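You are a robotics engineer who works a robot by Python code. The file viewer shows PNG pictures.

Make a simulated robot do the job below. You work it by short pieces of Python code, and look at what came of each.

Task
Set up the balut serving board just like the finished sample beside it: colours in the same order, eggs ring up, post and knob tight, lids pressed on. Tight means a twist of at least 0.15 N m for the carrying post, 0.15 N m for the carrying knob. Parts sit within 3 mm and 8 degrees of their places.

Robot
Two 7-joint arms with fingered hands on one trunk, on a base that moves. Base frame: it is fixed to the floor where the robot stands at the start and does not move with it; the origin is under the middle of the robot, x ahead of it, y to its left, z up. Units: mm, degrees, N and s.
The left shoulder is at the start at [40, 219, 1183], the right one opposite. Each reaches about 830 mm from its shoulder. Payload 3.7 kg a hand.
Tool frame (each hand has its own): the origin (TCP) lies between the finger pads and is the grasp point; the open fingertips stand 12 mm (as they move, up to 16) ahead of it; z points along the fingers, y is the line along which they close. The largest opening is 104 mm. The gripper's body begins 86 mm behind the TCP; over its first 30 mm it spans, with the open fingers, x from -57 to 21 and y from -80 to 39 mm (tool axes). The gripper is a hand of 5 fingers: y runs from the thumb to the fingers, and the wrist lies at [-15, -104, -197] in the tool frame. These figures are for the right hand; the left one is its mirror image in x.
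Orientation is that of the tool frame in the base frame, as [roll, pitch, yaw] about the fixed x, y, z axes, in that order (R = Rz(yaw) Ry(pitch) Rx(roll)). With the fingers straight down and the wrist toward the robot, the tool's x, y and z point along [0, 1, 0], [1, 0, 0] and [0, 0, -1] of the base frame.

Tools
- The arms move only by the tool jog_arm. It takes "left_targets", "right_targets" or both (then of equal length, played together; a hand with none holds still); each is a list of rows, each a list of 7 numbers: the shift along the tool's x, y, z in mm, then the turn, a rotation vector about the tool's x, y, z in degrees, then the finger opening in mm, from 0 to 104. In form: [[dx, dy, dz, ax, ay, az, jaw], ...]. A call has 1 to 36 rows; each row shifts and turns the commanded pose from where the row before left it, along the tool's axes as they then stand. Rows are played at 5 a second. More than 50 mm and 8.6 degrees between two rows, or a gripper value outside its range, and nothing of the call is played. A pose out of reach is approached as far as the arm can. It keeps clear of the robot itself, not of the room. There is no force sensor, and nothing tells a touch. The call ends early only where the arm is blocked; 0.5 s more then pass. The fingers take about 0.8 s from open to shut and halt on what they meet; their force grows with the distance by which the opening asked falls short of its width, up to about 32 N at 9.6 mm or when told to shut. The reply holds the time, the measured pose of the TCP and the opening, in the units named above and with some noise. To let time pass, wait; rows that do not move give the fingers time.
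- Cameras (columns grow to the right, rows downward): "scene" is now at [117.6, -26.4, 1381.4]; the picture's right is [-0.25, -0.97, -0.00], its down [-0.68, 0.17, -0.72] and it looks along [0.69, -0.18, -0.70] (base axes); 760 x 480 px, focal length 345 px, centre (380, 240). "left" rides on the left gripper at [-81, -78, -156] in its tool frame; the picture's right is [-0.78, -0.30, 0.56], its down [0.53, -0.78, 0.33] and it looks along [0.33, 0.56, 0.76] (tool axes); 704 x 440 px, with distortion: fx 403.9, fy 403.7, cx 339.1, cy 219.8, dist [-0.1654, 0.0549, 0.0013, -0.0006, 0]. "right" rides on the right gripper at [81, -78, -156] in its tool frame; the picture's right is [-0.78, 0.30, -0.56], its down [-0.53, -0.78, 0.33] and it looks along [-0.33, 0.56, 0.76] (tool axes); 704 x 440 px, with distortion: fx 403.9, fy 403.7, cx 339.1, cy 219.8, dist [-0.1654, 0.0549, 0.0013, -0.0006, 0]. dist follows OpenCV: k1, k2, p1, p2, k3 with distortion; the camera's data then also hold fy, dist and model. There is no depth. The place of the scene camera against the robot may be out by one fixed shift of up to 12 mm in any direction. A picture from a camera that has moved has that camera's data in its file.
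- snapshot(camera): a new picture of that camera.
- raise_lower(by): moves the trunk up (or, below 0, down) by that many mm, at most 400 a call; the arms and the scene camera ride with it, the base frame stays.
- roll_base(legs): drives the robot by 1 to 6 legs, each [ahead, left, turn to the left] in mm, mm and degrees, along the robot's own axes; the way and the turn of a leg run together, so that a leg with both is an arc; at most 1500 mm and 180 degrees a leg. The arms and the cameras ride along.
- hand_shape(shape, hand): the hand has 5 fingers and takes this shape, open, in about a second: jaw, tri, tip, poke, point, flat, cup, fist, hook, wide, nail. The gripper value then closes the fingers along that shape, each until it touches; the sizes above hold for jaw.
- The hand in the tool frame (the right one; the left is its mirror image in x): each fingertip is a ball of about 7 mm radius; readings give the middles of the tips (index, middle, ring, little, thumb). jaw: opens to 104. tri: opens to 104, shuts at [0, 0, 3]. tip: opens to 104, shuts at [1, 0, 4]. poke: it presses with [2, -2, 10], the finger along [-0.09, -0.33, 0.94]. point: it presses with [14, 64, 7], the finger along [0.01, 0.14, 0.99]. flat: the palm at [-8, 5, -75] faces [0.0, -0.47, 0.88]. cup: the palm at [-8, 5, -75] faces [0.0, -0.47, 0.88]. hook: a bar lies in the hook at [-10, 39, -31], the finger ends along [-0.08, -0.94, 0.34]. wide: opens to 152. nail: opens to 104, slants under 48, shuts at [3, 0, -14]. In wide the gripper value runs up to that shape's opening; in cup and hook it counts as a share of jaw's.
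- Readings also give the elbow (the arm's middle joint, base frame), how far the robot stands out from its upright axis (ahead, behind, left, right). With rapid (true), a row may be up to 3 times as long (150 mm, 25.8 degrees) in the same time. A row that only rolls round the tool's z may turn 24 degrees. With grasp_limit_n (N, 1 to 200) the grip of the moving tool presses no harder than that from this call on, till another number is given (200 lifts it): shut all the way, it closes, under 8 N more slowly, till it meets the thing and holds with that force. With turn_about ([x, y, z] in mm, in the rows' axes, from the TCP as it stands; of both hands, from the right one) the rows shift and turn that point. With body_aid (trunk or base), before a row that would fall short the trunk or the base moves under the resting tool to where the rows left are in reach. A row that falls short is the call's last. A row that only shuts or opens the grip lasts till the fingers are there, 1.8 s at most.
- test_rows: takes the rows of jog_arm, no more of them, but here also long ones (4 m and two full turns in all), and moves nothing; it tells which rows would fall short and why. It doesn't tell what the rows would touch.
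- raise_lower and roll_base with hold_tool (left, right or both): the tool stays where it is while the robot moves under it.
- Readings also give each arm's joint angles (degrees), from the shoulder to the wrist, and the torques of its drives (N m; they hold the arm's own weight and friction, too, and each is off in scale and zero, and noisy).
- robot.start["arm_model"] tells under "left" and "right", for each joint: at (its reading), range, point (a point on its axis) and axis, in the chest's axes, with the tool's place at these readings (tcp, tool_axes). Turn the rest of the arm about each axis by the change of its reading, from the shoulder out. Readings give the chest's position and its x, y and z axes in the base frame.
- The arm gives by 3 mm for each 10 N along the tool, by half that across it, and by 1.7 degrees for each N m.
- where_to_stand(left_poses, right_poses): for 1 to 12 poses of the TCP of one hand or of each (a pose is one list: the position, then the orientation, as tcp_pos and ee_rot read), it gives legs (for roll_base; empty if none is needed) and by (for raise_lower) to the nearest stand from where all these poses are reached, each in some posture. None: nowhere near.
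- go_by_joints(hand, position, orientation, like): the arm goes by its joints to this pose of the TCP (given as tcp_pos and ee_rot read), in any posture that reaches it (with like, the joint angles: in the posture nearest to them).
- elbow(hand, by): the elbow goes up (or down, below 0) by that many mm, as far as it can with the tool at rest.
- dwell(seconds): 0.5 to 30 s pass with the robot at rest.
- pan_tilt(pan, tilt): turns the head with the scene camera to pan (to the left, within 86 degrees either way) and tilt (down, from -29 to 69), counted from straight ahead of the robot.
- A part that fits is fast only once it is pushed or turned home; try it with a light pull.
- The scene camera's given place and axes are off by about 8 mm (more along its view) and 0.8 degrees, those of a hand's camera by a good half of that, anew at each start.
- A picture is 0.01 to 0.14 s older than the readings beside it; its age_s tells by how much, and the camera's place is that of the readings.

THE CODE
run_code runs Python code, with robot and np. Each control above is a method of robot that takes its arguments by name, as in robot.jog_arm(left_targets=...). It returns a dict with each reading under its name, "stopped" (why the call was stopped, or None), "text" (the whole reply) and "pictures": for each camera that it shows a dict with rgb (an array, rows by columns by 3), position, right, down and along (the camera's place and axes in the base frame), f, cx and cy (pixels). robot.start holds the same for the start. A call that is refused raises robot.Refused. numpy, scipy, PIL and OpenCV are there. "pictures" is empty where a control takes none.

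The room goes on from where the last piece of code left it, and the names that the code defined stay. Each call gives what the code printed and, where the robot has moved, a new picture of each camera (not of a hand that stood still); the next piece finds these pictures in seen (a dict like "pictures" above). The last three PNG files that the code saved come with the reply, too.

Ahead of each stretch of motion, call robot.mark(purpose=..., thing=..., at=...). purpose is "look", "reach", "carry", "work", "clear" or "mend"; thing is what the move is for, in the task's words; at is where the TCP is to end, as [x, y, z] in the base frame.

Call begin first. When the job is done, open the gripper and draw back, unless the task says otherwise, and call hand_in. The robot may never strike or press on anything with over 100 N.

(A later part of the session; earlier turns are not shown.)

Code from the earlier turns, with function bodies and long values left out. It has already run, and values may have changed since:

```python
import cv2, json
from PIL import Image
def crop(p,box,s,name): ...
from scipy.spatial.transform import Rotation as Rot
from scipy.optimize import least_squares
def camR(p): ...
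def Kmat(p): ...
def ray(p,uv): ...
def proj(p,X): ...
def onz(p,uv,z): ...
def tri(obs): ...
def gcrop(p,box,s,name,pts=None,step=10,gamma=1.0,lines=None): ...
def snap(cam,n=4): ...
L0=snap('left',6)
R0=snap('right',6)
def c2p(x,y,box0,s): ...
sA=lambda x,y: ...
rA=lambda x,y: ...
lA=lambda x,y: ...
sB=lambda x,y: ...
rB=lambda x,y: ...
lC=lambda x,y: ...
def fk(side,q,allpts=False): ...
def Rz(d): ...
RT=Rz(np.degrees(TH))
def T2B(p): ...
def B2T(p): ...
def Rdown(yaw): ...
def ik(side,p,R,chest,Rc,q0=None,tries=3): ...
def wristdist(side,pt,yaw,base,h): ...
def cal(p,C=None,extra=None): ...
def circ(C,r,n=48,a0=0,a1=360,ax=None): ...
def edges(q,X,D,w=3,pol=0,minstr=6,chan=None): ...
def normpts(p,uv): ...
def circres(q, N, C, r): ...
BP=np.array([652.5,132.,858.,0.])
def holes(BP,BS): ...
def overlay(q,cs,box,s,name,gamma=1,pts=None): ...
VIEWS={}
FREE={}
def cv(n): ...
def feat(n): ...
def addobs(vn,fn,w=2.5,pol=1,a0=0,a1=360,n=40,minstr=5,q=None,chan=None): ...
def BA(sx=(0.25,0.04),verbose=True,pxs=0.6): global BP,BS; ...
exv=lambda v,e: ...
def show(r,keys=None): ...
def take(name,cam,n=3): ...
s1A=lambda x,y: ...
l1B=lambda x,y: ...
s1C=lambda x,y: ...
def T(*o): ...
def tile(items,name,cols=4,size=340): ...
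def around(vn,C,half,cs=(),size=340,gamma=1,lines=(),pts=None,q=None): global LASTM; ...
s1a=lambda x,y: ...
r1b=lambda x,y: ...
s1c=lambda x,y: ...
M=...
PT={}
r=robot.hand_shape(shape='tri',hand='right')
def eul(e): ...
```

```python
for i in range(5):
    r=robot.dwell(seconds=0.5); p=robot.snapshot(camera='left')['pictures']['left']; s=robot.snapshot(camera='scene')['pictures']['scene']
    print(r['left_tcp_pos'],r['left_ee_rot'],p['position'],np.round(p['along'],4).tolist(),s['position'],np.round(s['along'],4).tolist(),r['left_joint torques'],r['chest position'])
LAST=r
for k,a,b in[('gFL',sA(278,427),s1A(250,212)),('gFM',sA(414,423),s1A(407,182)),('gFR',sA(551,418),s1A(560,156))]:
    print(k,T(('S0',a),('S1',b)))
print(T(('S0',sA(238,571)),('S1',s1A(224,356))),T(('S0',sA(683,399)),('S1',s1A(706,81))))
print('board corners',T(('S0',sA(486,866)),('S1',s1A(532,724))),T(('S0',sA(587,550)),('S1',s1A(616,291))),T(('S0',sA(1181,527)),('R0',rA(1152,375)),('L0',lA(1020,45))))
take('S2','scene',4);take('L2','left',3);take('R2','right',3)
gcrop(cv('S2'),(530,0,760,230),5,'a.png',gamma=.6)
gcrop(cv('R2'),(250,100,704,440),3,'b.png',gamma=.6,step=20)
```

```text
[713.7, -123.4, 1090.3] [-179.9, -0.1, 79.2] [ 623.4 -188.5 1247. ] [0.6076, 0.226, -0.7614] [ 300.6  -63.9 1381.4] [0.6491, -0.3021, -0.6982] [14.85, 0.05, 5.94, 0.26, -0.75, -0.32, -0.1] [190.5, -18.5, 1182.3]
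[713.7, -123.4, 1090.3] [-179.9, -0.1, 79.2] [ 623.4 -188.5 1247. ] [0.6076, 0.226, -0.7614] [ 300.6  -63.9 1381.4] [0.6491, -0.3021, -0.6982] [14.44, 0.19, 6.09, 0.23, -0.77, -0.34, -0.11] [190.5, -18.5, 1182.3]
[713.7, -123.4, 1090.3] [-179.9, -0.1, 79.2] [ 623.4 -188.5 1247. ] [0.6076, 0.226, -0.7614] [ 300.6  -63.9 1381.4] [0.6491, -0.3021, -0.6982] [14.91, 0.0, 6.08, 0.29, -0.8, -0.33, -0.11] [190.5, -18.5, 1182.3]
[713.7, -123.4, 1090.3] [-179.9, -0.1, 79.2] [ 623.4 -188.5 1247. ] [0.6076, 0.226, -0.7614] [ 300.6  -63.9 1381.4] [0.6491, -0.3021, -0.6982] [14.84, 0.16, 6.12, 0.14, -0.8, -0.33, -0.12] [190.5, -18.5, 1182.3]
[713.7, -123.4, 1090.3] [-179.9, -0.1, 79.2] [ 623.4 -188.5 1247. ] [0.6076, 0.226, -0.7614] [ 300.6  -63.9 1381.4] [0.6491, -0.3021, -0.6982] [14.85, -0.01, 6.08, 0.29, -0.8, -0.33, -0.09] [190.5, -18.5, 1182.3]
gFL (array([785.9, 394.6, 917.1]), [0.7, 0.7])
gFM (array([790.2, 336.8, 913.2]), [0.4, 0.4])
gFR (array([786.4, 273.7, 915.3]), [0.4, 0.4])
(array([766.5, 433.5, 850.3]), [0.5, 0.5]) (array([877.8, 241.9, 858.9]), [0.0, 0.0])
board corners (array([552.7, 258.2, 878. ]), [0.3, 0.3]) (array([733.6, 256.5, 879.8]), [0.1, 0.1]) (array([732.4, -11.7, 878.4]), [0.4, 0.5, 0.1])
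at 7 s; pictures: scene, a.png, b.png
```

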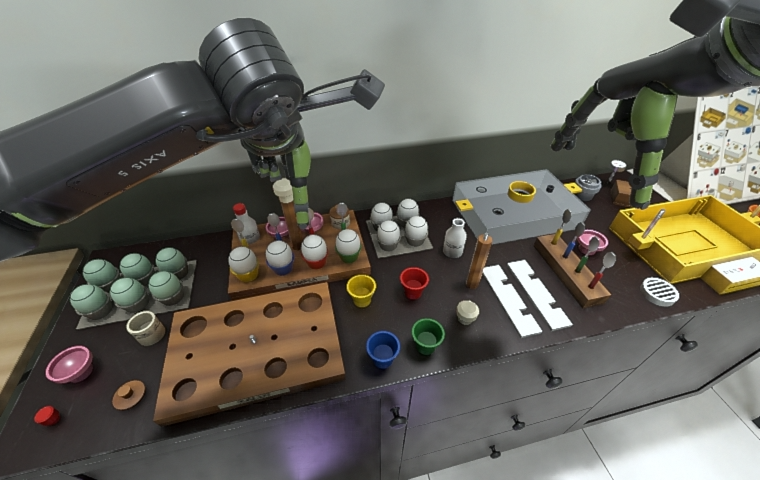

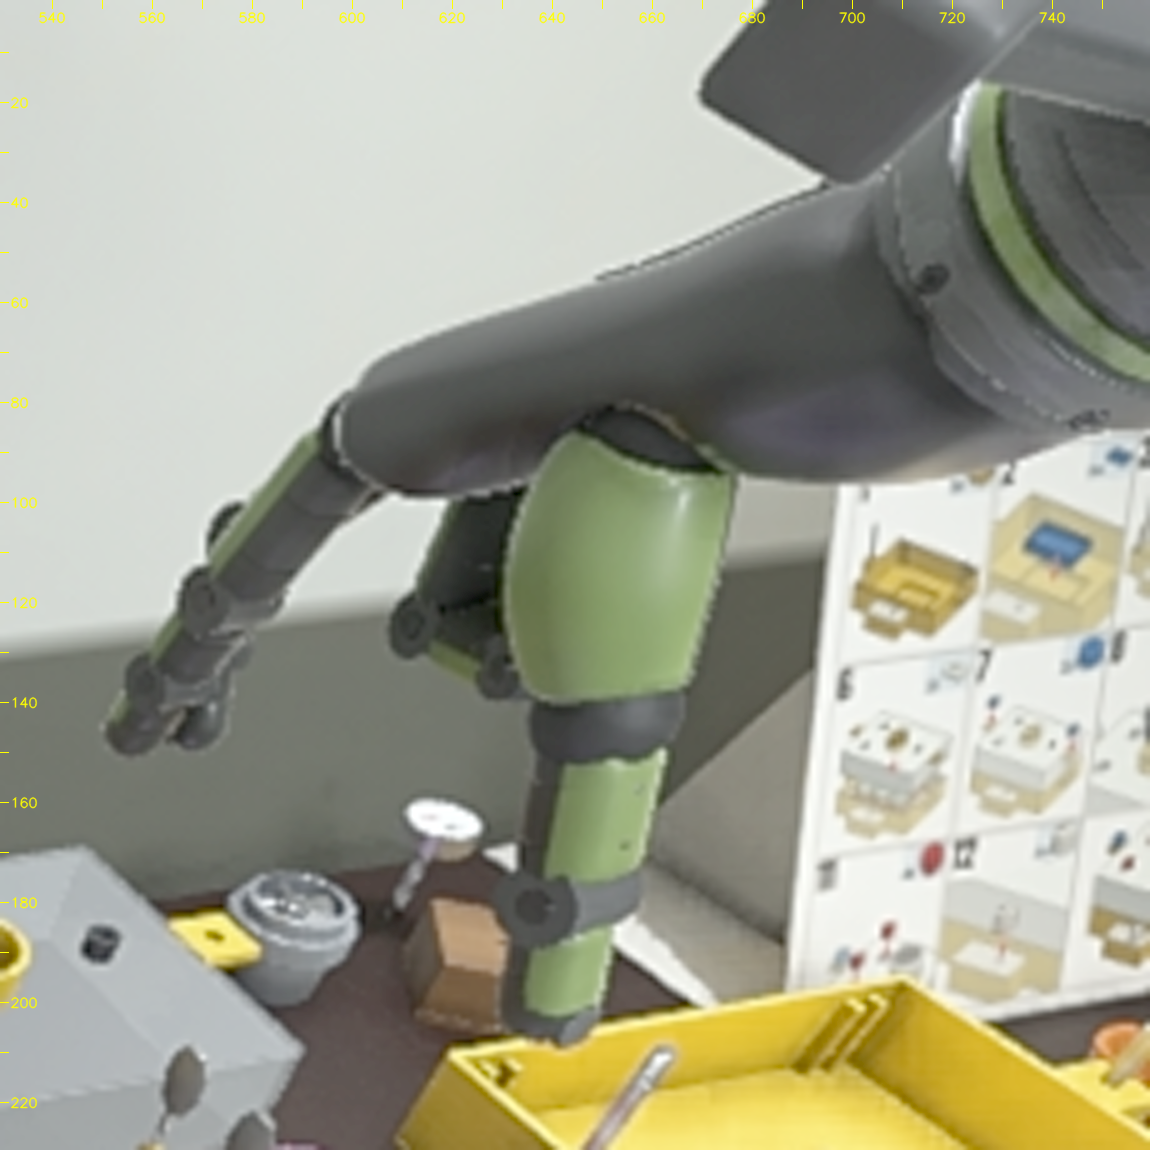

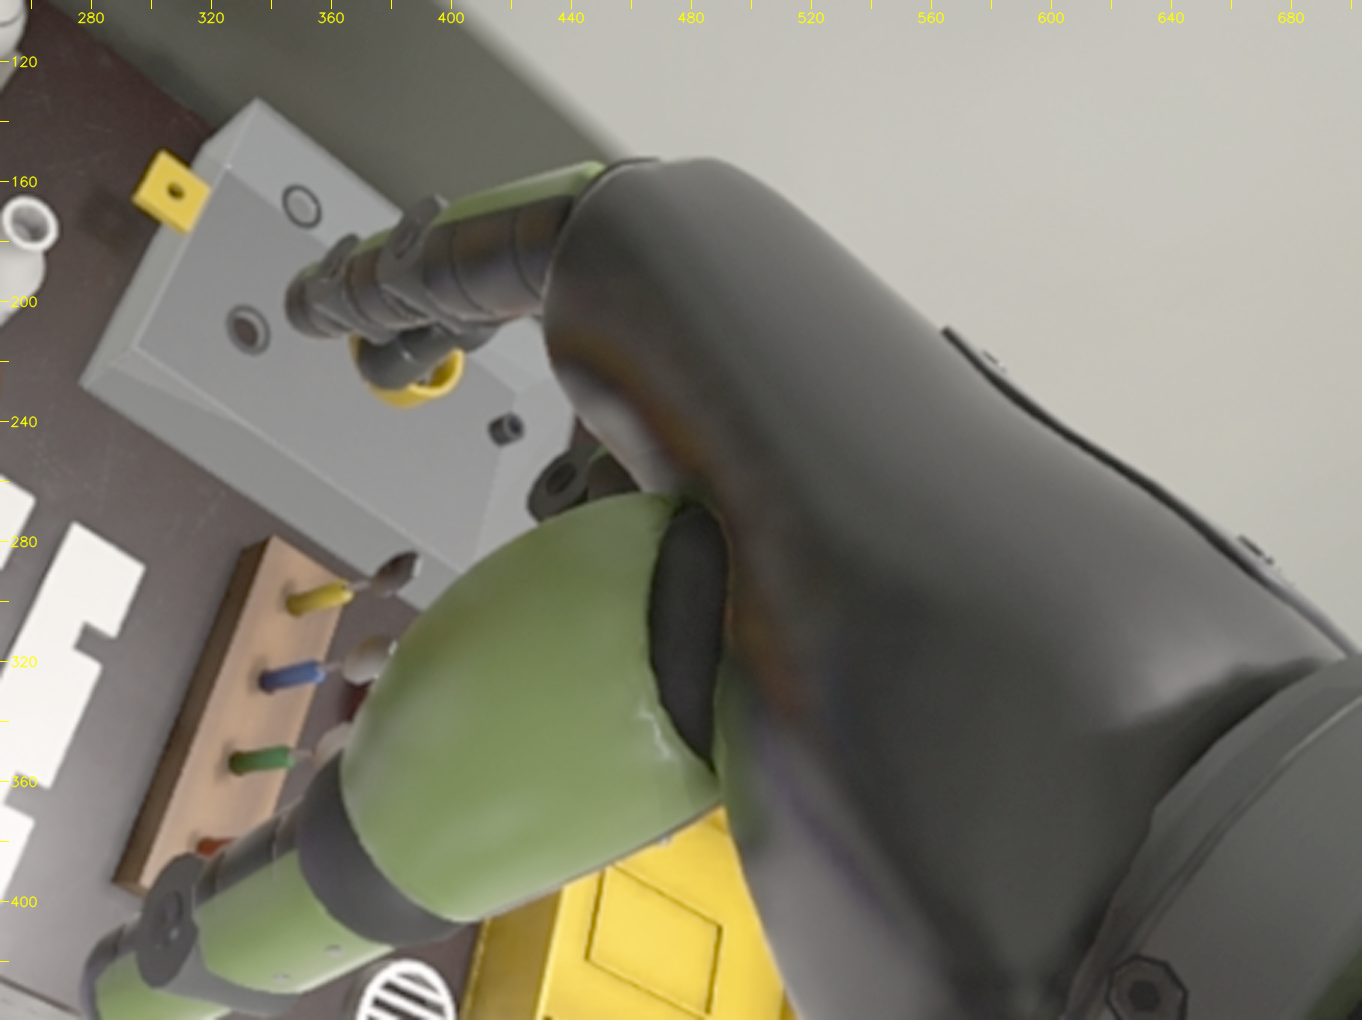

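```python
MNT={'right':(np.array([81.,-77.8,-156.]),None),'left':(np.array([-81.,-77.8,-156.]),None)}
MLOG={'left':[],'right':[]}
def reading(r,s): return RT.T@np.array(r[s+'_tcp_pos']),RT.T@eul(r[s+'_ee_rot'])
def logm(r,s,p):
    R=eul(r[s+'_ee_rot']); MLOG[s].append((R.T@(p['position']-np.array(r[s+'_tcp_pos'])),R.T@camR(p)))
logm(robot.start,'left',L0);logm(robot.start,'right',R0);logm(LAST,'left',VIEWS['L2']);logm(LAST,'right',VIEWS['R2'])
def mount(s):
    o='left' if s=='right' else 'right'; F=np.diag([-1,1,1.])
    ts=[t for t,R in MLOG[s]]+[F@t for t,R in MLOG[o]]
    Rs=[R for t,R in MLOG[s]]+[F@R@F for t,R in MLOG[o]]
    return np.mean(ts,0),Rot.from_matrix(Rs).mean().as_matrix()
def toolpose(p):
    t,Rm=mount(p['cam']); R=camR(p)@Rm.T
    return RT.T@(np.array(p['position'])-R@t),RT.T@R
def now(s):
    p=robot.snapshot(camera=s)['pictures'][s]; p['cam']=s; return toolpose(p)
print(mount('right'),mount('left'))
tp,tR=now('right');print(tp,tR)
def ontool(q,uv,tp,tR,x):
    o,d=ray(q,uv); o=tR.T@(o-tp); d=tR.T@d; return o+d*(x-o[0])/d[0]
s2=lambda x,y:c2p(x,y,(530,0),5); r2=lambda x,y:c2p(x,y,(250,100),3)
for n,a,b in[('idx tip',(132,728),(312,305)),('idx DIP',(146,686),(338,261)),('idx PIP',(202,604),(405,238)),('thumb IP',(535,908),(172,910)),('ring PIP',(412,626),(563,480))]:
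    X,e=T(('S2',s2(*a)),('R2',r2(*b))); print(n,tR.T@(X-tp),e, ontool(cv('S2'),s2(*a),tp,tR,12))
for n,a,x in[('MCP',(350,440),10),('ring DIP',(500,680),-25),('ring PIP',(412,626),-25),('thumb tip',(552,1010),0),('thumb MCP',(606,725),0)]: print(n,ontool(cv('S2'),s2(*a),tp,tR,x))
around('R2',tp,90,pts=[tp+tR@np.array(f) for f in LAST['right_fingertips']],size=700,gamma=.6)
Image.fromarray(np.hstack([around('R2',tp,90,pts=[tp+tR@np.array(f) for f in LAST['right_fingertips']],size=700,gamma=.6),around('S2',tp,110,pts=[tp+tR@np.array(f) for f in LAST['right_fingertips']],size=700,gamma=.6)])).save('a.png')
```

```text
(array([  80.9,  -77.4, -156. ]), array([[-0.8, -0.5, -0.3],
       [ 0.3, -0.8,  0.6],
       [-0.6,  0.3,  0.8]])) (array([ -80.9,  -77.4, -156. ]), array([[-0.8,  0.5,  0.3],
       [-0.3, -0.8,  0.6],
       [ 0.6,  0.3,  0.8]]))
[ 563.  -313.3 1182.6] [[-0.  1. -0.]
 [ 1.  0.  0.]
 [ 0. -0. -1.]]
idx tip [ 7.9 55.2  1.5] [0.6, 0.6] [12.  51.8 -1.2]
idx DIP [ 11.8  53.9 -11.7] [0.9, 0.9] [ 12.   52.5 -11.7]
idx PIP [ 14.2  44.2 -36. ] [0.5, 0.5] [ 12.   45.8 -34.7]
thumb IP [  6.5 -53.6 -18.7] [0.4, 0.4] [ 12.  -57.7 -22.3]
ring PIP [-27.   26.1 -33.8] [0.1, 0.1] [ 12.   -6.3 -53.5]
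MCP [ 10.   27.7 -76.4]
ring DIP [-25.   -0.7 -34.6]
ring PIP [-25.   24.5 -34.8]
thumb tip [  0.  -63.6  -0.6]
thumb MCP [  0.  -43.  -50.1]
at 7 s; pictures: a.png
```

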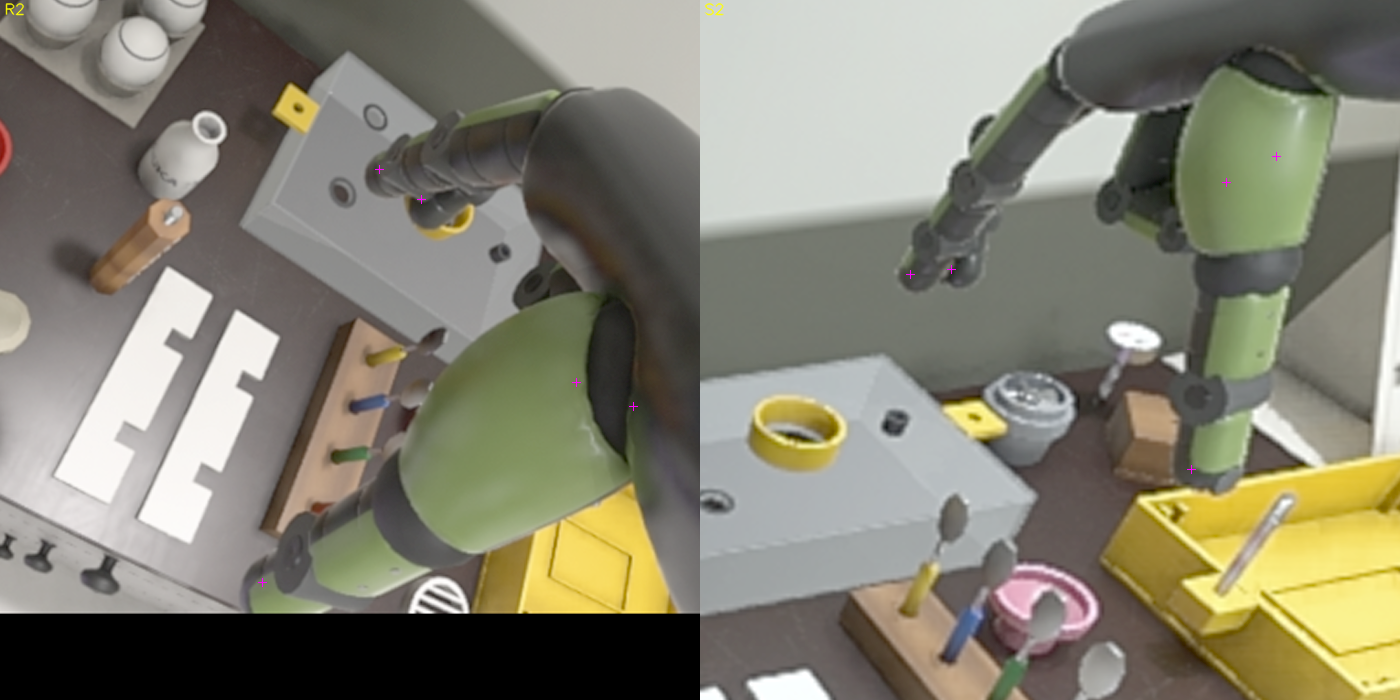

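```python
def fitc(views,C,r,w=2,pol=-1,a=(0,360),fixz=False,fixr=False,chan=None,it=3,minstr=4,n=48,ret=False):
    C=np.array(C,float)
    for k in range(it):
        O=[]
        for v in views:
            aa=a
            if isinstance(v,tuple): v,aa=v[0],v[1:]
            q=cv(v) if isinstance(v,str) else v
            X,D=circ(C,r,n,*aa); uv,_=edges(q,X,D,w if k==0 else min(w,1.6),pol,minstr,chan)
            if len(uv)>3: O.append((q,normpts(q,uv)))
        x0=np.r_[C,r]
        f=lambda x: np.r_[np.concatenate([circres(q,N,x[:3],x[3]) for q,N in O]),(x[2]-x0[2])*(100 if fixz else .001),(x[3]-x0[3])*(100 if fixr else .001)]
        s=least_squares(f,x0,loss='soft_l1',f_scale=.25); C=s.x[:3]; r=s.x[3]
    res=np.median(abs(s.fun[:-2]))
    print('  fit',np.round(C,2).tolist(),round(r,2),'n',len(s.fun)-2,'med',round(res,2))
    return C,r
FC={}
FC['jar']=fitc(['S0','S1'],PT['jar rim'],20)
FC['dish1']=fitc(['S0','S1'],PT['dish1'],28)
FC['dish2']=fitc(['S0','S1'],PT['dish2'],28)
FC['lid']=fitc(['S0','S1'],PT['lid disc'],22)
FC['cap']=fitc(['S0','S1'],PT['cap top'],12)
FC['mouth']=fitc(['S0','S1','R0','R1'],PT['bottle mouth'],10)
def unwrap(vn,c,r,z0,z1,s=4):
    q=cv(vn); az=np.radians(np.arange(90,270+90,.5)-45); zz=np.arange(z1,z0,-.2)
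    A,Z=np.meshgrid(az,zz); X=np.c_[c[0]+r*np.cos(A.ravel()),c[1]+r*np.sin(A.ravel()),Z.ravel()]
    uv=proj(q,X).astype(np.float32); im=cv2.remap(q['rgb'],uv[:,0].reshape(A.shape),uv[:,1].reshape(A.shape),cv2.INTER_CUBIC)
    d=q['position'][:2]-np.array(c[:2]); vis=(np.cos(az)*d[0]+np.sin(az)*d[1])>r; im[:,~vis]=0
    for a in range(60,320,30): cv2.putText(im,str(a),(int((a-45)*2)-10,12),0,.4,(255,255,0),1); cv2.line(im,(int((a-45)*2),14),(int((a-45)*2),22),(255,255,0))
    cv2.putText(im,vn,(2,40),0,.5,(0,255,255),1)
    return im
rows_=[np.hstack([unwrap(a,FC['jar'][0],20,860,890),unwrap(b,(899,-66),20,876,906)]) for a,b in(('S1','S1'),('L0','R0'),('S0','R1'))]
rows_+=[np.hstack([unwrap(a,FC['mouth'][0],20,865,895),unwrap(b,(900,131),20,878,908)]) for a,b in(('S1','S1'),('R0','L0'),('R1','L1'))]
Image.fromarray(np.vstack(rows_)).save('a.png')
tile([around(v,FC[k][0],45,[FC[k]]) for k in FC for v in('S0','S1')],'b.png',4,340)
```

```text
fit [717.01, 300.27, 893.72] 21.45 n 96 med 0.11
  fit [672.24, 396.03, 886.93] 28.28 n 96 med 0.13
  fit [699.0, -571.18, 884.68] 28.69 n 75 med 0.14
  fit [609.55, 308.99, 862.01] 21.62 n 96 med 0.1
  fit [602.75, 409.49, 875.49] 11.13 n 96 med 0.11
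  fit [770.32, -287.65, 934.63] 12.14 n 192 med 0.15
at 7 s; pictures: a.png, b.png
```

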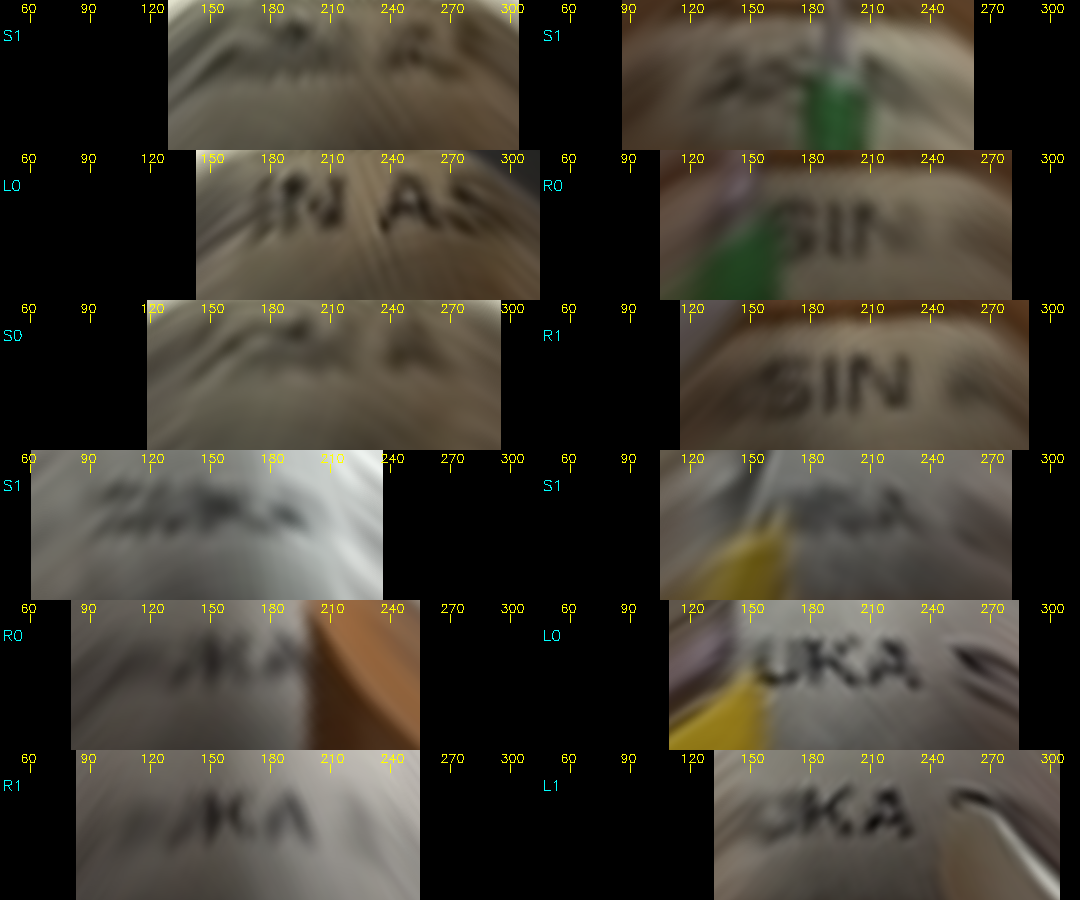

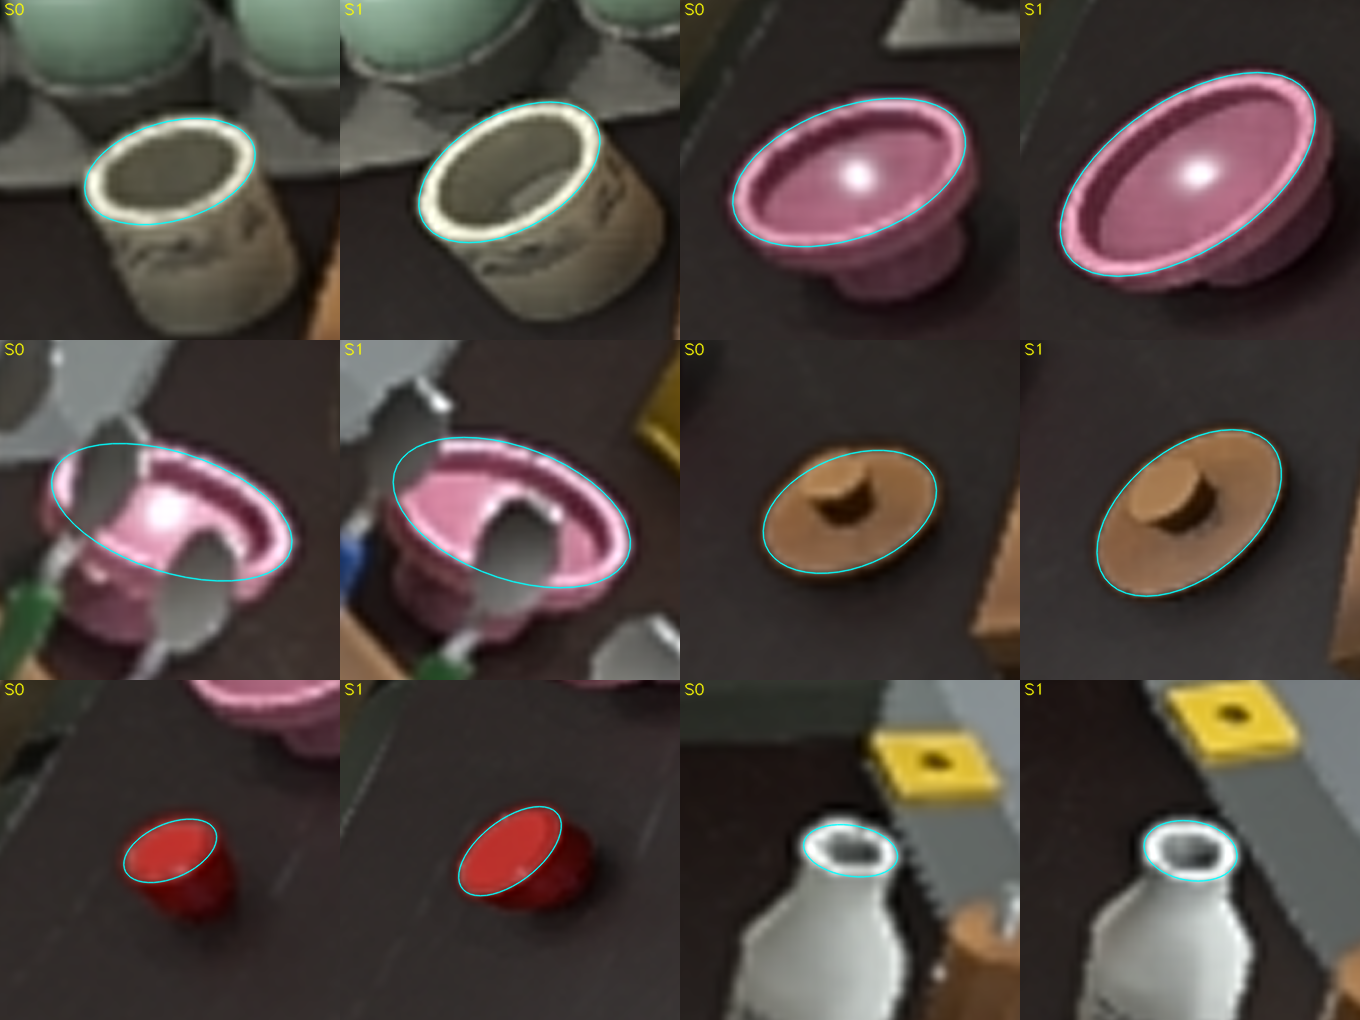

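```python
from scipy.spatial.transform import Slerp
OPEN={'left':104.,'right':104.}
def W(p,yaw,op=None,v=42,w=7.5):
    R=RT.T@Rdown(yaw) if np.isscalar(yaw) else np.array(yaw)
    return (np.array(p,float),R,op,v,w)
def plan(p0,R0,op0,wps,sm=1.6):
    ts=[0];Ps=[p0];Rs=[R0];Os=[op0]
    for p,R,op,v,w in wps:
        op=Os[-1] if op is None else op
        ang=np.degrees(Rot.from_matrix(Rs[-1].T@R).magnitude())
        ts.append(ts[-1]+max(np.linalg.norm(p-Ps[-1])/v,ang/w,abs(op-Os[-1])/24,.3));Ps.append(p);Rs.append(R);Os.append(op)
    n=max(int(np.ceil(ts[-1]+sm-1e-6)),1); ts=np.array(ts)*(n-sm)/ts[-1] if n>sm else np.array(ts)
    Ps=np.array(Ps); sl=Slerp(ts,Rot.from_matrix(Rs)); out=[]
    for k in range(1,n+1):
        tt=np.clip(k-np.linspace(0,sm,9),0,ts[-1])
        out.append((np.array([np.interp(tt,ts,Ps[:,j]).mean() for j in range(3)]),sl(tt).mean().as_matrix(),float(np.interp(tt,ts,Os).mean())))
    return out
def torows(p0,R0,poses):
    rows=[]
    for p,R,op in poses:
        rows.append(np.r_[R0.T@(p-p0),np.degrees(Rot.from_matrix(R0.T@R).as_rotvec()),np.clip(op,0,104)].tolist()); p0,R0=p,R
    return rows
CMD={}
def yawof(R): return np.degrees(np.arctan2(R[1,1],R[0,1]))
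def tilt(R): return np.degrees(R[:2,2])
def rep(s):
    p,R=now(s); 
    with np.printoptions(precision=2):
        print(s,'tcp',p,'yaw %.1f'%yawof(R),'tilt',tilt(R),'err',p-CMD[s][0] if s in CMD else None,'open',LAST[s+'_opening'],'q',LAST[s+'_joint angles'],'elbow',B2T(LAST[s+'_elbow']).round())
    return p,R
def play(rows,**kw):
    global LAST
    n=max(len(v) for v in rows.values())
    for s in rows: rows[s]=rows[s]+[[0]*6+[rows[s][-1][6]]]*(n-len(rows[s]))
    for i in range(0,n,36):
        r=robot.jog_arm(**{s+'_targets':v[i:i+36] for s,v in rows.items()},**kw); LAST=r
        if r['stopped']: print('STOPPED',r['stopped'],r['text'][:600]); break
    for s in rows:
        OPEN[s]=rows[s][-1][6]
        p=robot.snapshot(camera=s)['pictures'][s]; logm(LAST,s,p)
    return r
def go(left=None,right=None,frm='meas',test=False,sm=1.6,quiet=False,**kw):
    rows={};end={}
    for s,w in(('left',left),('right',right)):
        if w is None: continue
        p0,R0=now(s) if frm=='meas' or s not in CMD else CMD[s]
        ps=plan(p0,R0,OPEN[s],w,sm); rows[s]=torows(p0,R0,ps); end[s]=ps[-1][:2]
    if test:
        n=max(len(v) for v in rows.values())
        print(n,'rows',robot.test_rows(**{s+'_targets':(v+[[0]*6+[v[-1][6]]]*(n-len(v)))[:36] for s,v in rows.items()})['text']); return
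    r=play(rows,**kw); CMD.update(end)
    if not quiet:
        for s in rows: rep(s)
    return r
def grip(s,op,**kw):
    r=play({s:[[0]*6+[op]]},**kw); print(s,'opening',r[s+'_opening'],'tips',[r[s+'_fingertips'][i] for i in(0,1,4)]); return r
def mark(purpose,thing,p): robot.mark(purpose=purpose,thing=thing,at=T2B(p).round().tolist())
J=FC['jar'][0]
wl=[W([690,200,1030],8,70),W([J[0],J[1],945],10,62,v=30)]
go(left=wl,test=True)
mark('reach','salt jar',[J[0],J[1],882]); go(left=wl)
```

```text
11 rows every row is in reach
left fingertips at the last pose, as now bent (base frame): [[817.0, 152.0, 942.0], [818.0, 170.0, 941.0], [753.0, 187.0, 1000.0], [751.0, 198.0, 1007.0], [699.0, 162.0, 943.0]]
left tcp [716.76 300.52 945.58] yaw 10.1 tilt [-0.09 -0.06] err [-0.25  0.25  0.58] open 62.5 q [75.5, 59.9, -78.9, 109.1, -129.8, 72.5, -116.4] elbow [ 399.  505. 1141.]
at 10 s; pictures: scene, left
```

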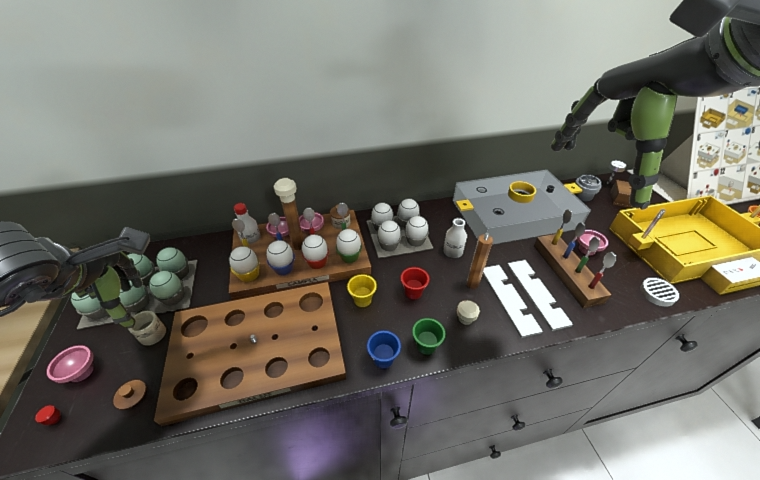

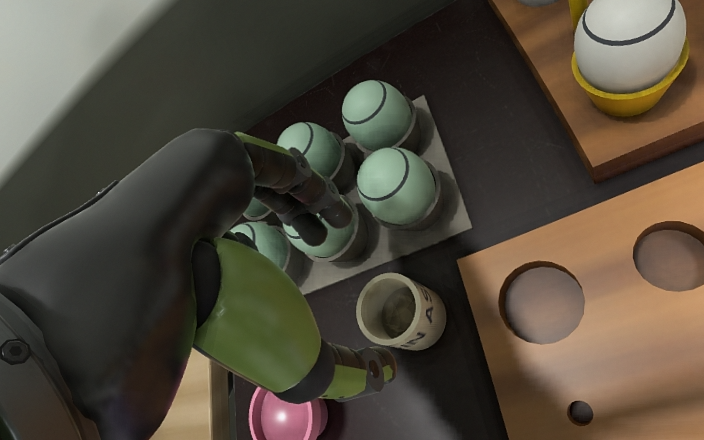

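```python
take('L3','left');take('S3','scene',5)
FREE['jar']=np.r_[FC['jar'][0],FC['jar'][1]]
for v in('S0','S1'): addobs(v,'jar',1.5,-1)
tile([around('L3',feat(k)[0],35,[feat(k)]) for k in('jar','B1','B2','h1')],'a.png')
for it,w in enumerate((5,2)):
    for h in('B1','B2','h1'): addobs('L3',h,w,1)
    addobs('L3','jar',w if it else 3,-1,a0=-40,a1=170)
    BA(verbose=it==1,sx=(.4,.05))
tile([around('L3',feat(k)[0],35,[feat(k)]) for k in('jar','B1','B2','h1')],'b.png')
gcrop(cv('S3'),(210,160,440,310),6,'c.png')
```

```text
scene [-6.83 -5.04 -6.13  0.16  0.56  0.5 ] [1.85 2.03 2.08 0.11 0.11 0.09]
left [-0.19  3.26  1.58  0.27  0.04  0.22] [1.77 1.69 2.18 0.1  0.09 0.11]
right [-0.47 -1.69 -1.69  0.18 -0.12  0.2 ] [1.69 1.62 2.09 0.11 0.11 0.1 ]
BP [641.94 126.94 875.83  -0.3 ] [1.83 1.76 2.27 0.1 ]
BS [65.93 54.07 55.91 16.99 21.61 17.06  5.51 21.56]
cB [570.42 -73.81 894.12  26.27] [1.7  1.6  2.3  0.08]
cG [ 574.22 -150.39  894.4    26.38] [1.68 1.56 2.31 0.09]
cR [ 687.79 -166.1   893.82   26.62] [1.79 1.63 2.36 0.11]
cY [695.49 -66.85 893.99  26.37] [1.79 1.67 2.28 0.07]
jar [718.22 304.33 891.82  21.05] [2.03 2.01 2.37 0.11]
L0 464 med px 0.11 [ 0.02  0.24 -0.08  0.01 -0.    0.01]
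L1 80 med px 0.22 [ 0.09  0.04  0.03 -0.   -0.01 -0.  ]
L3 148 med px 0.26 [-0.15 -0.24  0.02 -0.    0.01 -0.02]
R0 385 med px 0.11 [-0.47 -0.02 -0.17 -0.    0.06  0.02]
R1 120 med px 0.12 [ 0.49 -0.03  0.19 -0.   -0.06 -0.02]
S0 584 med px 0.21 [ 0.02 -0.1   0.14 -0.01 -0.02 -0.  ]
S1 580 med px 0.13 [ 0.01  0.12 -0.13  0.02  0.02 -0.  ]
at 10 s; pictures: a.png, b.png, c.png
```

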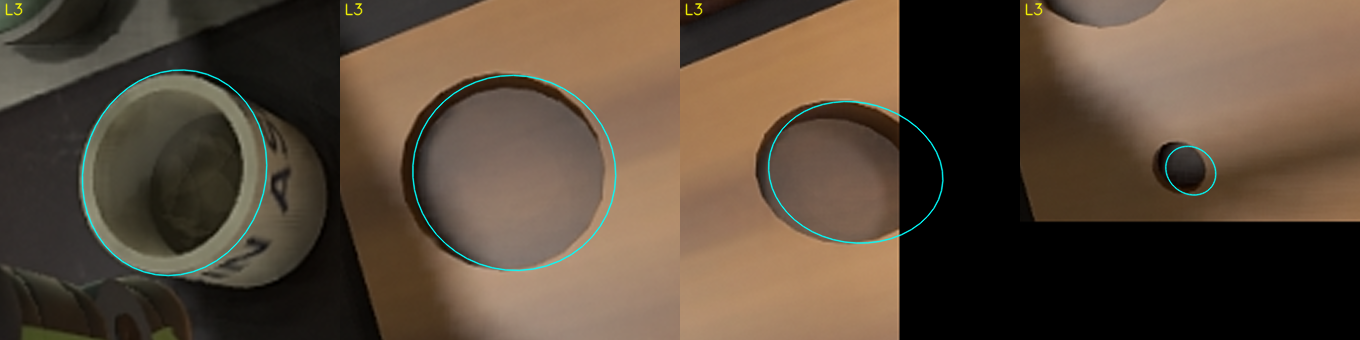

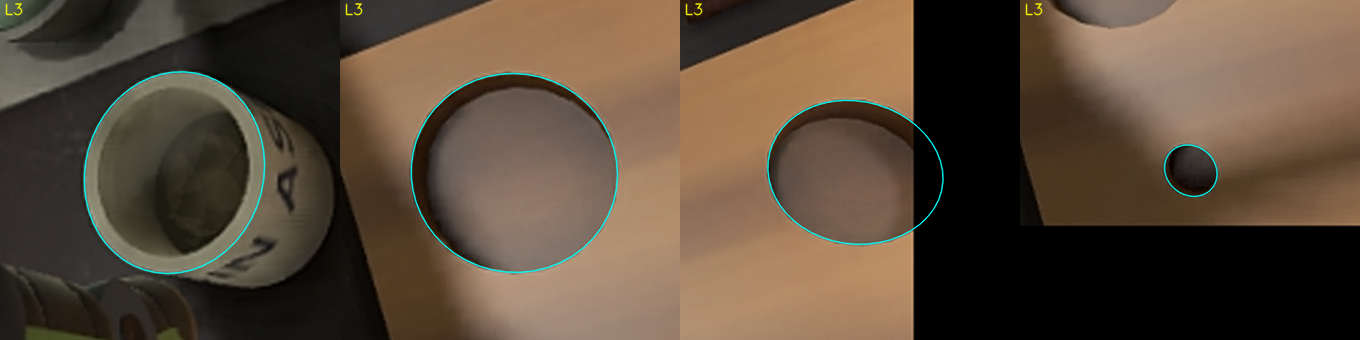

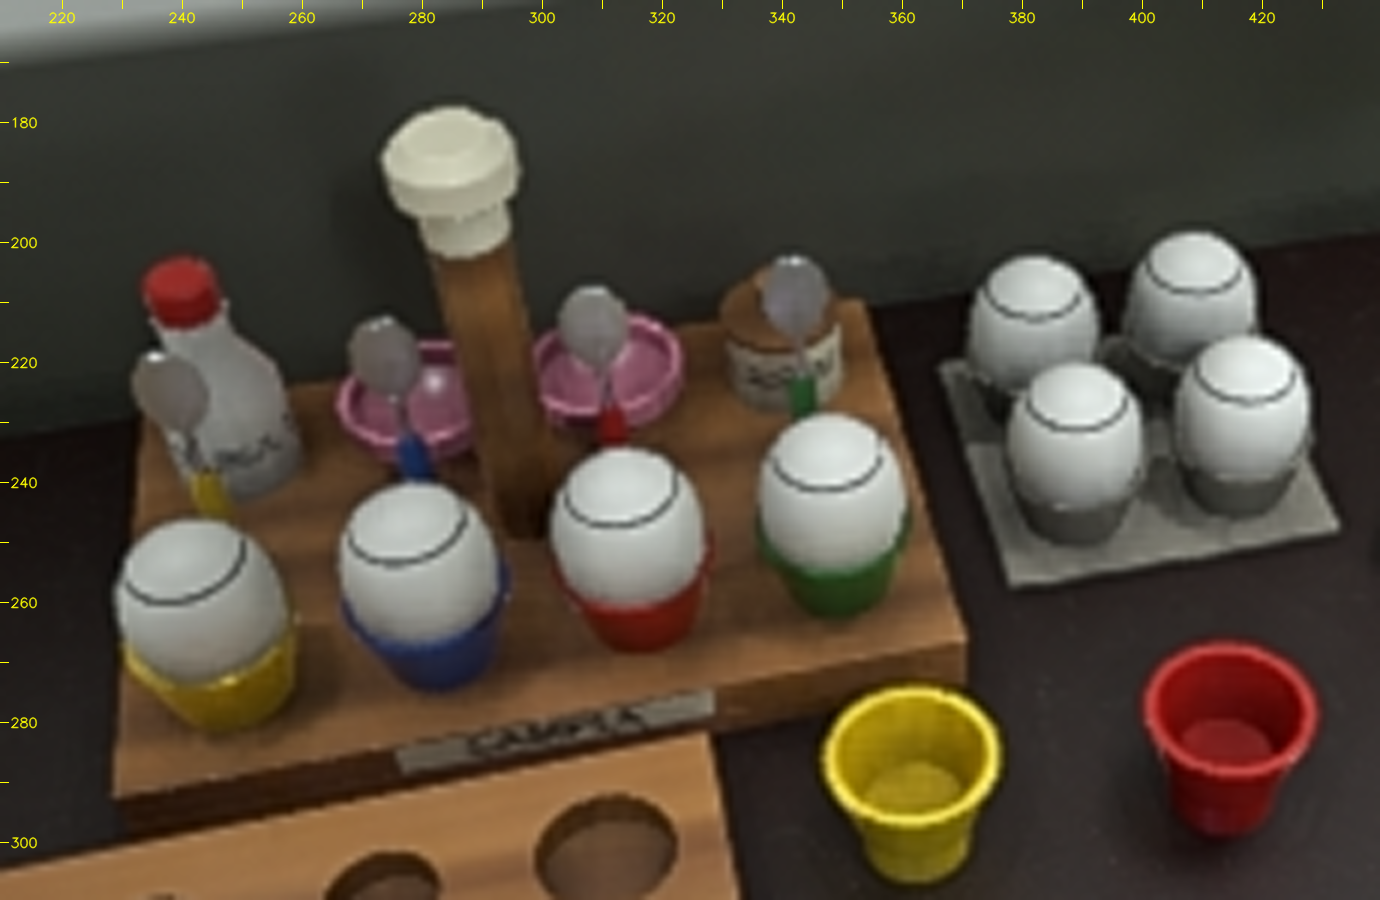

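```python
def sph(q,C,r):
    d=np.array(C)-q['position']; d/=np.linalg.norm(d); a=np.cross(d,[0,0,1.]);a/=np.linalg.norm(a);b=np.cross(d,a)
    t=np.linspace(0,2*np.pi,40); return np.array(C)+r*(np.cos(t)[:,None]*a+np.sin(t)[:,None]*b)
def tips(s,vn): 
    tp,tR=toolpose(VIEWS[vn]); return [tp+tR@np.array(LAST[s+'_fingertips'][i]) for i in(0,1,4)]
q=cv('L3'); tp,tR=toolpose(VIEWS['L3']); print(LAST['left_fingertips'])
B1=feat('B1')[0]; Jc=FREE['jar'][:3]
tile([around('L3',t,25,lines=[sph(q,t,7)],size=450,gamma=.55) for t in tips('left','L3')]+
 [around('L3',B1,30,[(B1-[0,0,d],21.5) for d in(8,12)],size=450),around('L3',Jc-[0,0,20],35,[(Jc-[0,0,40],20.5)],size=450,gamma=.6),around('L0',feat('F3')[0],25,[(feat('F3')[0]-[0,0,d],17) for d in(8,12)],size=450)],'a.png',3,450)
```

```text
[[-9.1, 37.9, 3.8], [9.1, 38.6, 4.2], [25.0, -7.0, -54.8], [36.4, -7.6, -62.2], [0.4, -38.3, 2.8]]
at 10 s; pictures: a.png
```

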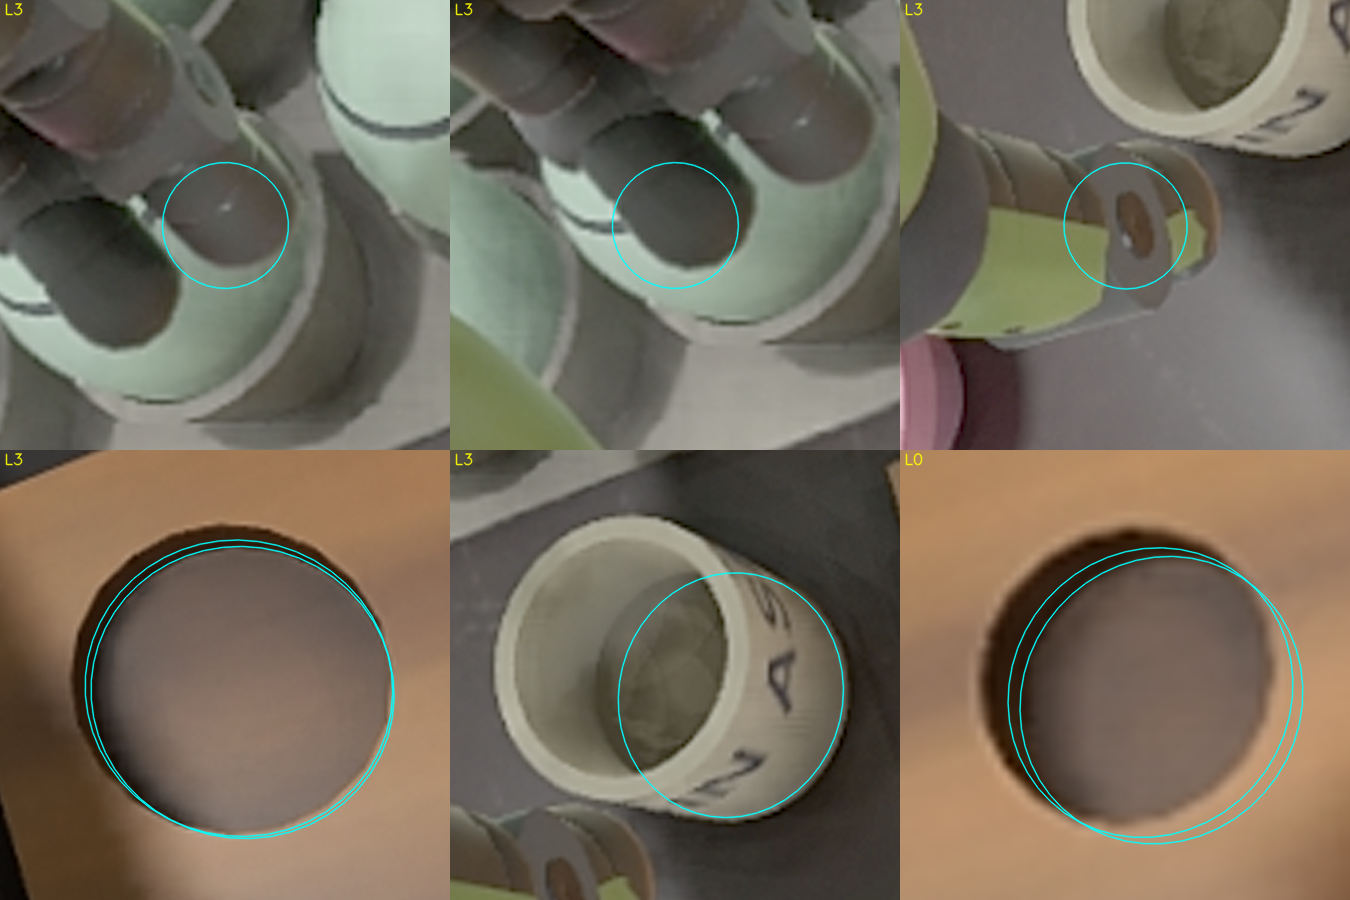

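```python
J=FREE['jar'][:3].copy()
mark('reach','salt jar',[J[0],J[1],883.5])
go(left=[W([J[0],J[1],900],10,58,v=25),W([J[0],J[1],883.5],10,58,v=12)])
take('L4','left')
grip('left',30,grasp_limit_n=12); rep('left')
take('L5','left')
tile([around(v,J,60,[feat('jar')],size=600,gamma=.7,lines=[sph(cv(v),t,7) for t in tips('left',v)] if v=='L5' else []) for v in('L4','L5')],'a.png',2,600)
```

```text
left tcp [717.7  303.42 883.59] yaw 10.1 tilt [-0.09 -0.12] err [-0.52 -0.91  0.09] open 58.2 q [68.8, 58.9, -81.6, 106.0, -136.9, 65.6, -113.4] elbow [ 400.  500. 1123.]
left opening 36.3 tips [[-9.0, 24.4, 3.5], [7.6, 25.6, 4.4], [-0.8, -25.2, 3.0]]
left tcp [717.58 303.7  883.64] yaw 10.1 tilt [-0.1  -0.13] err [-0.64 -0.63  0.14] open 36.3 q [68.7, 58.9, -81.6, 106.1, -136.9, 65.6, -113.4] elbow [ 400.  500. 1123.]
at 12 s; pictures: scene, left, a.png
```

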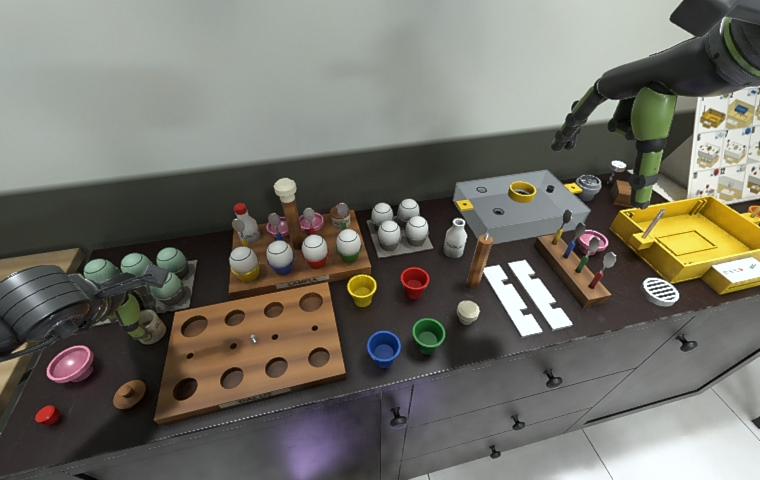

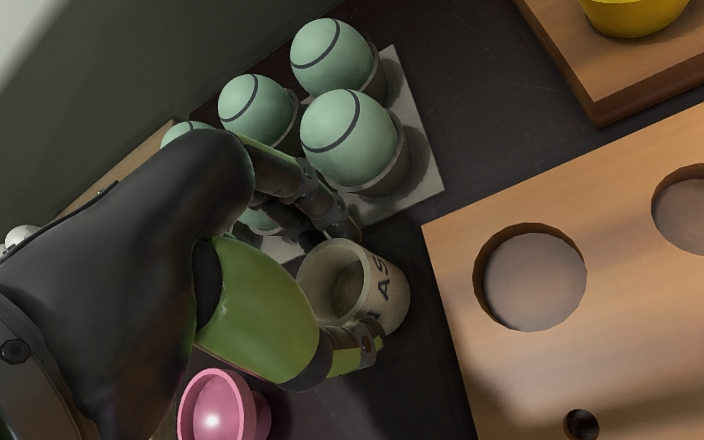

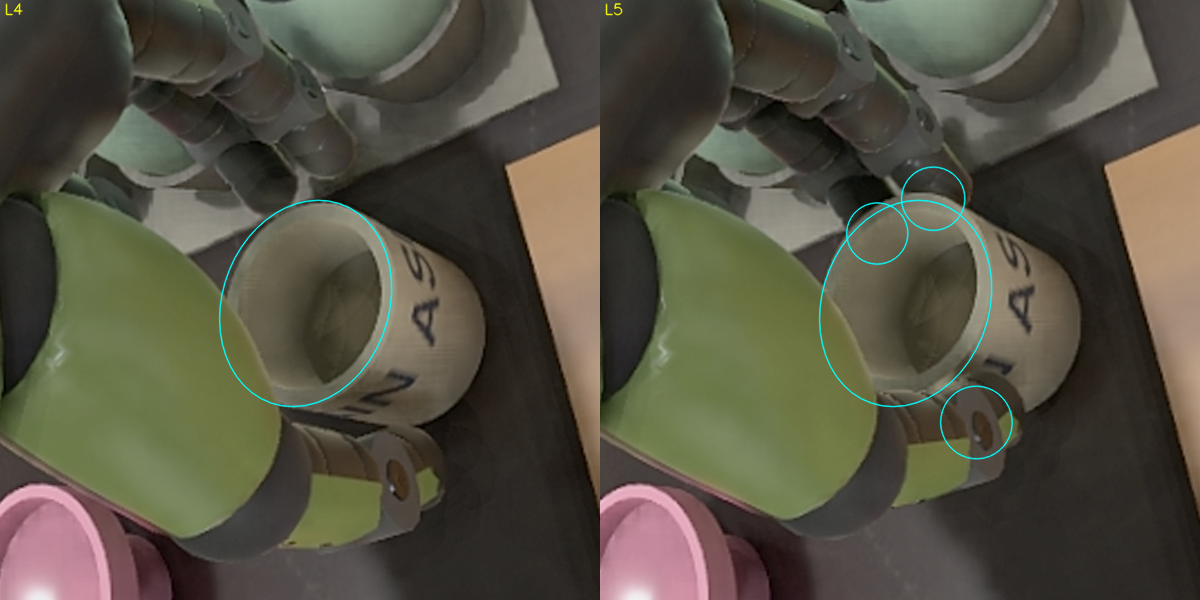

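```python
for v in('L4',):
    for h in('B1','B2','h1'): addobs(v,h,3,1)
def objcam(q,C,A):
    o=dict(q); o['position']=A.T@(q['position']-C); R=A.T@camR(q); o['right'],o['down'],o['along']=R.T; return o
def tiltR(t): return Rot.from_rotvec(np.radians([-t[1],t[0],0])).as_matrix()   # t = lean of the top toward +u,+v
def silpts(qo,z0,z1,r0,r1,side,n=14):
    o=qo['position']; zz=np.linspace(z0,z1,n); rr=np.linspace(r0,r1,n); k=(r1-r0)/(z1-z0)
    d=np.hypot(o[0],o[1]); a=np.arctan2(o[1],o[0])+side*np.arccos(np.clip((r0+k*(o[2]-z0))/d,-1,1))
    D=np.tile([np.cos(a),np.sin(a),0],(n,1)); return np.c_[D[:,:2]*rr[:,None],zz],D
def silres(qo,N,z0,z1,r0,r1,side):
    X,D=silpts(qo,z0,z1,r0,r1,side,2); o=qo['position']; n=np.cross(X[0]-o,X[1]-o); n/=np.linalg.norm(n); n*=np.sign(n@D[0])
    nc=camR(qo).T@n; return (N@nc)*qo['f']/np.hypot(nc[0],nc[1])
def fitobj(views,C,t,model,shape=None,w=(3,1.8,1.3),st=3.,sz=50.,name=None,half=45,gamma=.7,minstr=2.5,size=600,verbose=True,sxy=50.,ctr=0):
    # views: list of (q, [(index into model, a0, a1)...]); model(shape)-> list of ('c',z,r,pol) / ('s',z0,z1,r0,r1,side,pol)
    shape=np.array(shape if shape is not None else [],float); x0=np.r_[C,t,shape]; x=x0.copy()
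    for ww in w:
        O=[]; md=model(x[5:]); A=tiltR(x[3:5])
        for vi,(q,use) in enumerate(views):
            qo=objcam(q,x[:3],A)
            for u in use:
                m=md[u[0]]
                if m[0]=='c':
                    X,D=circ([0,0,m[1]],m[2],max(int(abs(u[2]-u[1])/7),6),u[1],u[2])
                else:
                    X,D=silpts(qo,*m[1:6])
                    if len(u)>1: X,D=X[int(u[1]*14):int(np.ceil(u[2]*14))],D[int(u[1]*14):int(np.ceil(u[2]*14))]
                uv,_=edges(qo,X,D,ww,m[-1],minstr)
                if len(uv): O.append((vi,u[0],normpts(q,uv),uv))
        def f(x):
            md=model(x[5:]); A=tiltR(x[3:5]); Q=[objcam(q,x[:3],A) for q,_ in views]; r=[]
            for vi,i,N,_ in O:
                m=md[i]; e=circres(Q[vi],N,[0,0,m[1]],m[2]) if m[0]=='c' else silres(Q[vi],N,*m[1:6])
                e=e/.6; r.append(np.sign(e)*np.sqrt(.4*np.log1p(e*e/.4)))
            return np.r_[np.concatenate(r),(x[:2]-x0[:2])/sxy,(x[2]-x0[2])/sz,(x[3:5]-x0[3:5])/st,(x[5:]-x0[5:])/5]
        s=least_squares(f,x); x=s.x
    sd=np.sqrt(np.diag(np.linalg.pinv(s.jac.T@s.jac)))
    if verbose:
        with np.printoptions(precision=2): print(' C',x[:3],'lean',x[3:5],'shape',x[5:],'sd',sd,'n',len(s.fun),'med %.2f'%np.median(abs(s.fun)*.6))
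    md=model(x[5:]); A=tiltR(x[3:5]); ims=[]
    for vi,(q,use) in enumerate(views):
        qo=objcam(q,x[:3],A); L=[]
        for u in use:
            m=md[u[0]]; X=circ([0,0,m[1]],m[2],40,u[1],u[2]-1e-3)[0] if m[0]=='c' else silpts(qo,*m[1:6])[0]
            L.append(X@A.T+x[:3])
        im=around('',x[:3]+[0,0,ctr],half,lines=L,q=q,size=size,gamma=gamma)
        for v2,i,N,uv in O:
            if v2==vi:
                for a in uv*LASTM[0,0]+LASTM[:,2]: cv2.circle(im,(int(round(a[0])),int(round(a[1]))),1,(255,0,255),-1)
        ims.append(im)
    global IMS; IMS=ims
    if name: tile(ims,name,min(len(ims),3),size)
    return x[:3],x[3:5],x[5:]
BA(verbose=False,sx=(.4,.05)); print(BP,FREE['jar'])
jarM=lambda s:[('c',0,s[0],0),('c',0,s[1],1),('c',-s[2],s[0],0),('s',-s[2],0,s[0],s[0],1,0),('s',-s[2],0,s[0],s[0],-1,0)]
r_=fitobj([(cv('L3'),[(0,-60,190),(1,0,360),(2,160,290),(4,),(3,)]),(cv('L4'),[(0,-100,50),(1,-150,60),(2,160,300),(3,)])],FREE['jar'][:3],[0,0],jarM,[20.6,17.5,40],st=.01,name='a.png',ctr=-15)
```

```text
[642.4 127.3 874.9  -0.3] [718.8 305.  890.7  21.1]
 C [719.52 306.04 888.55] lean [-0.  0.] shape [21.26 17.89 41.32] sd [0.17 0.24 0.46 0.01 0.01 0.07 0.06 0.25] n 213 med 0.10
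at 12 s; pictures: a.png
```

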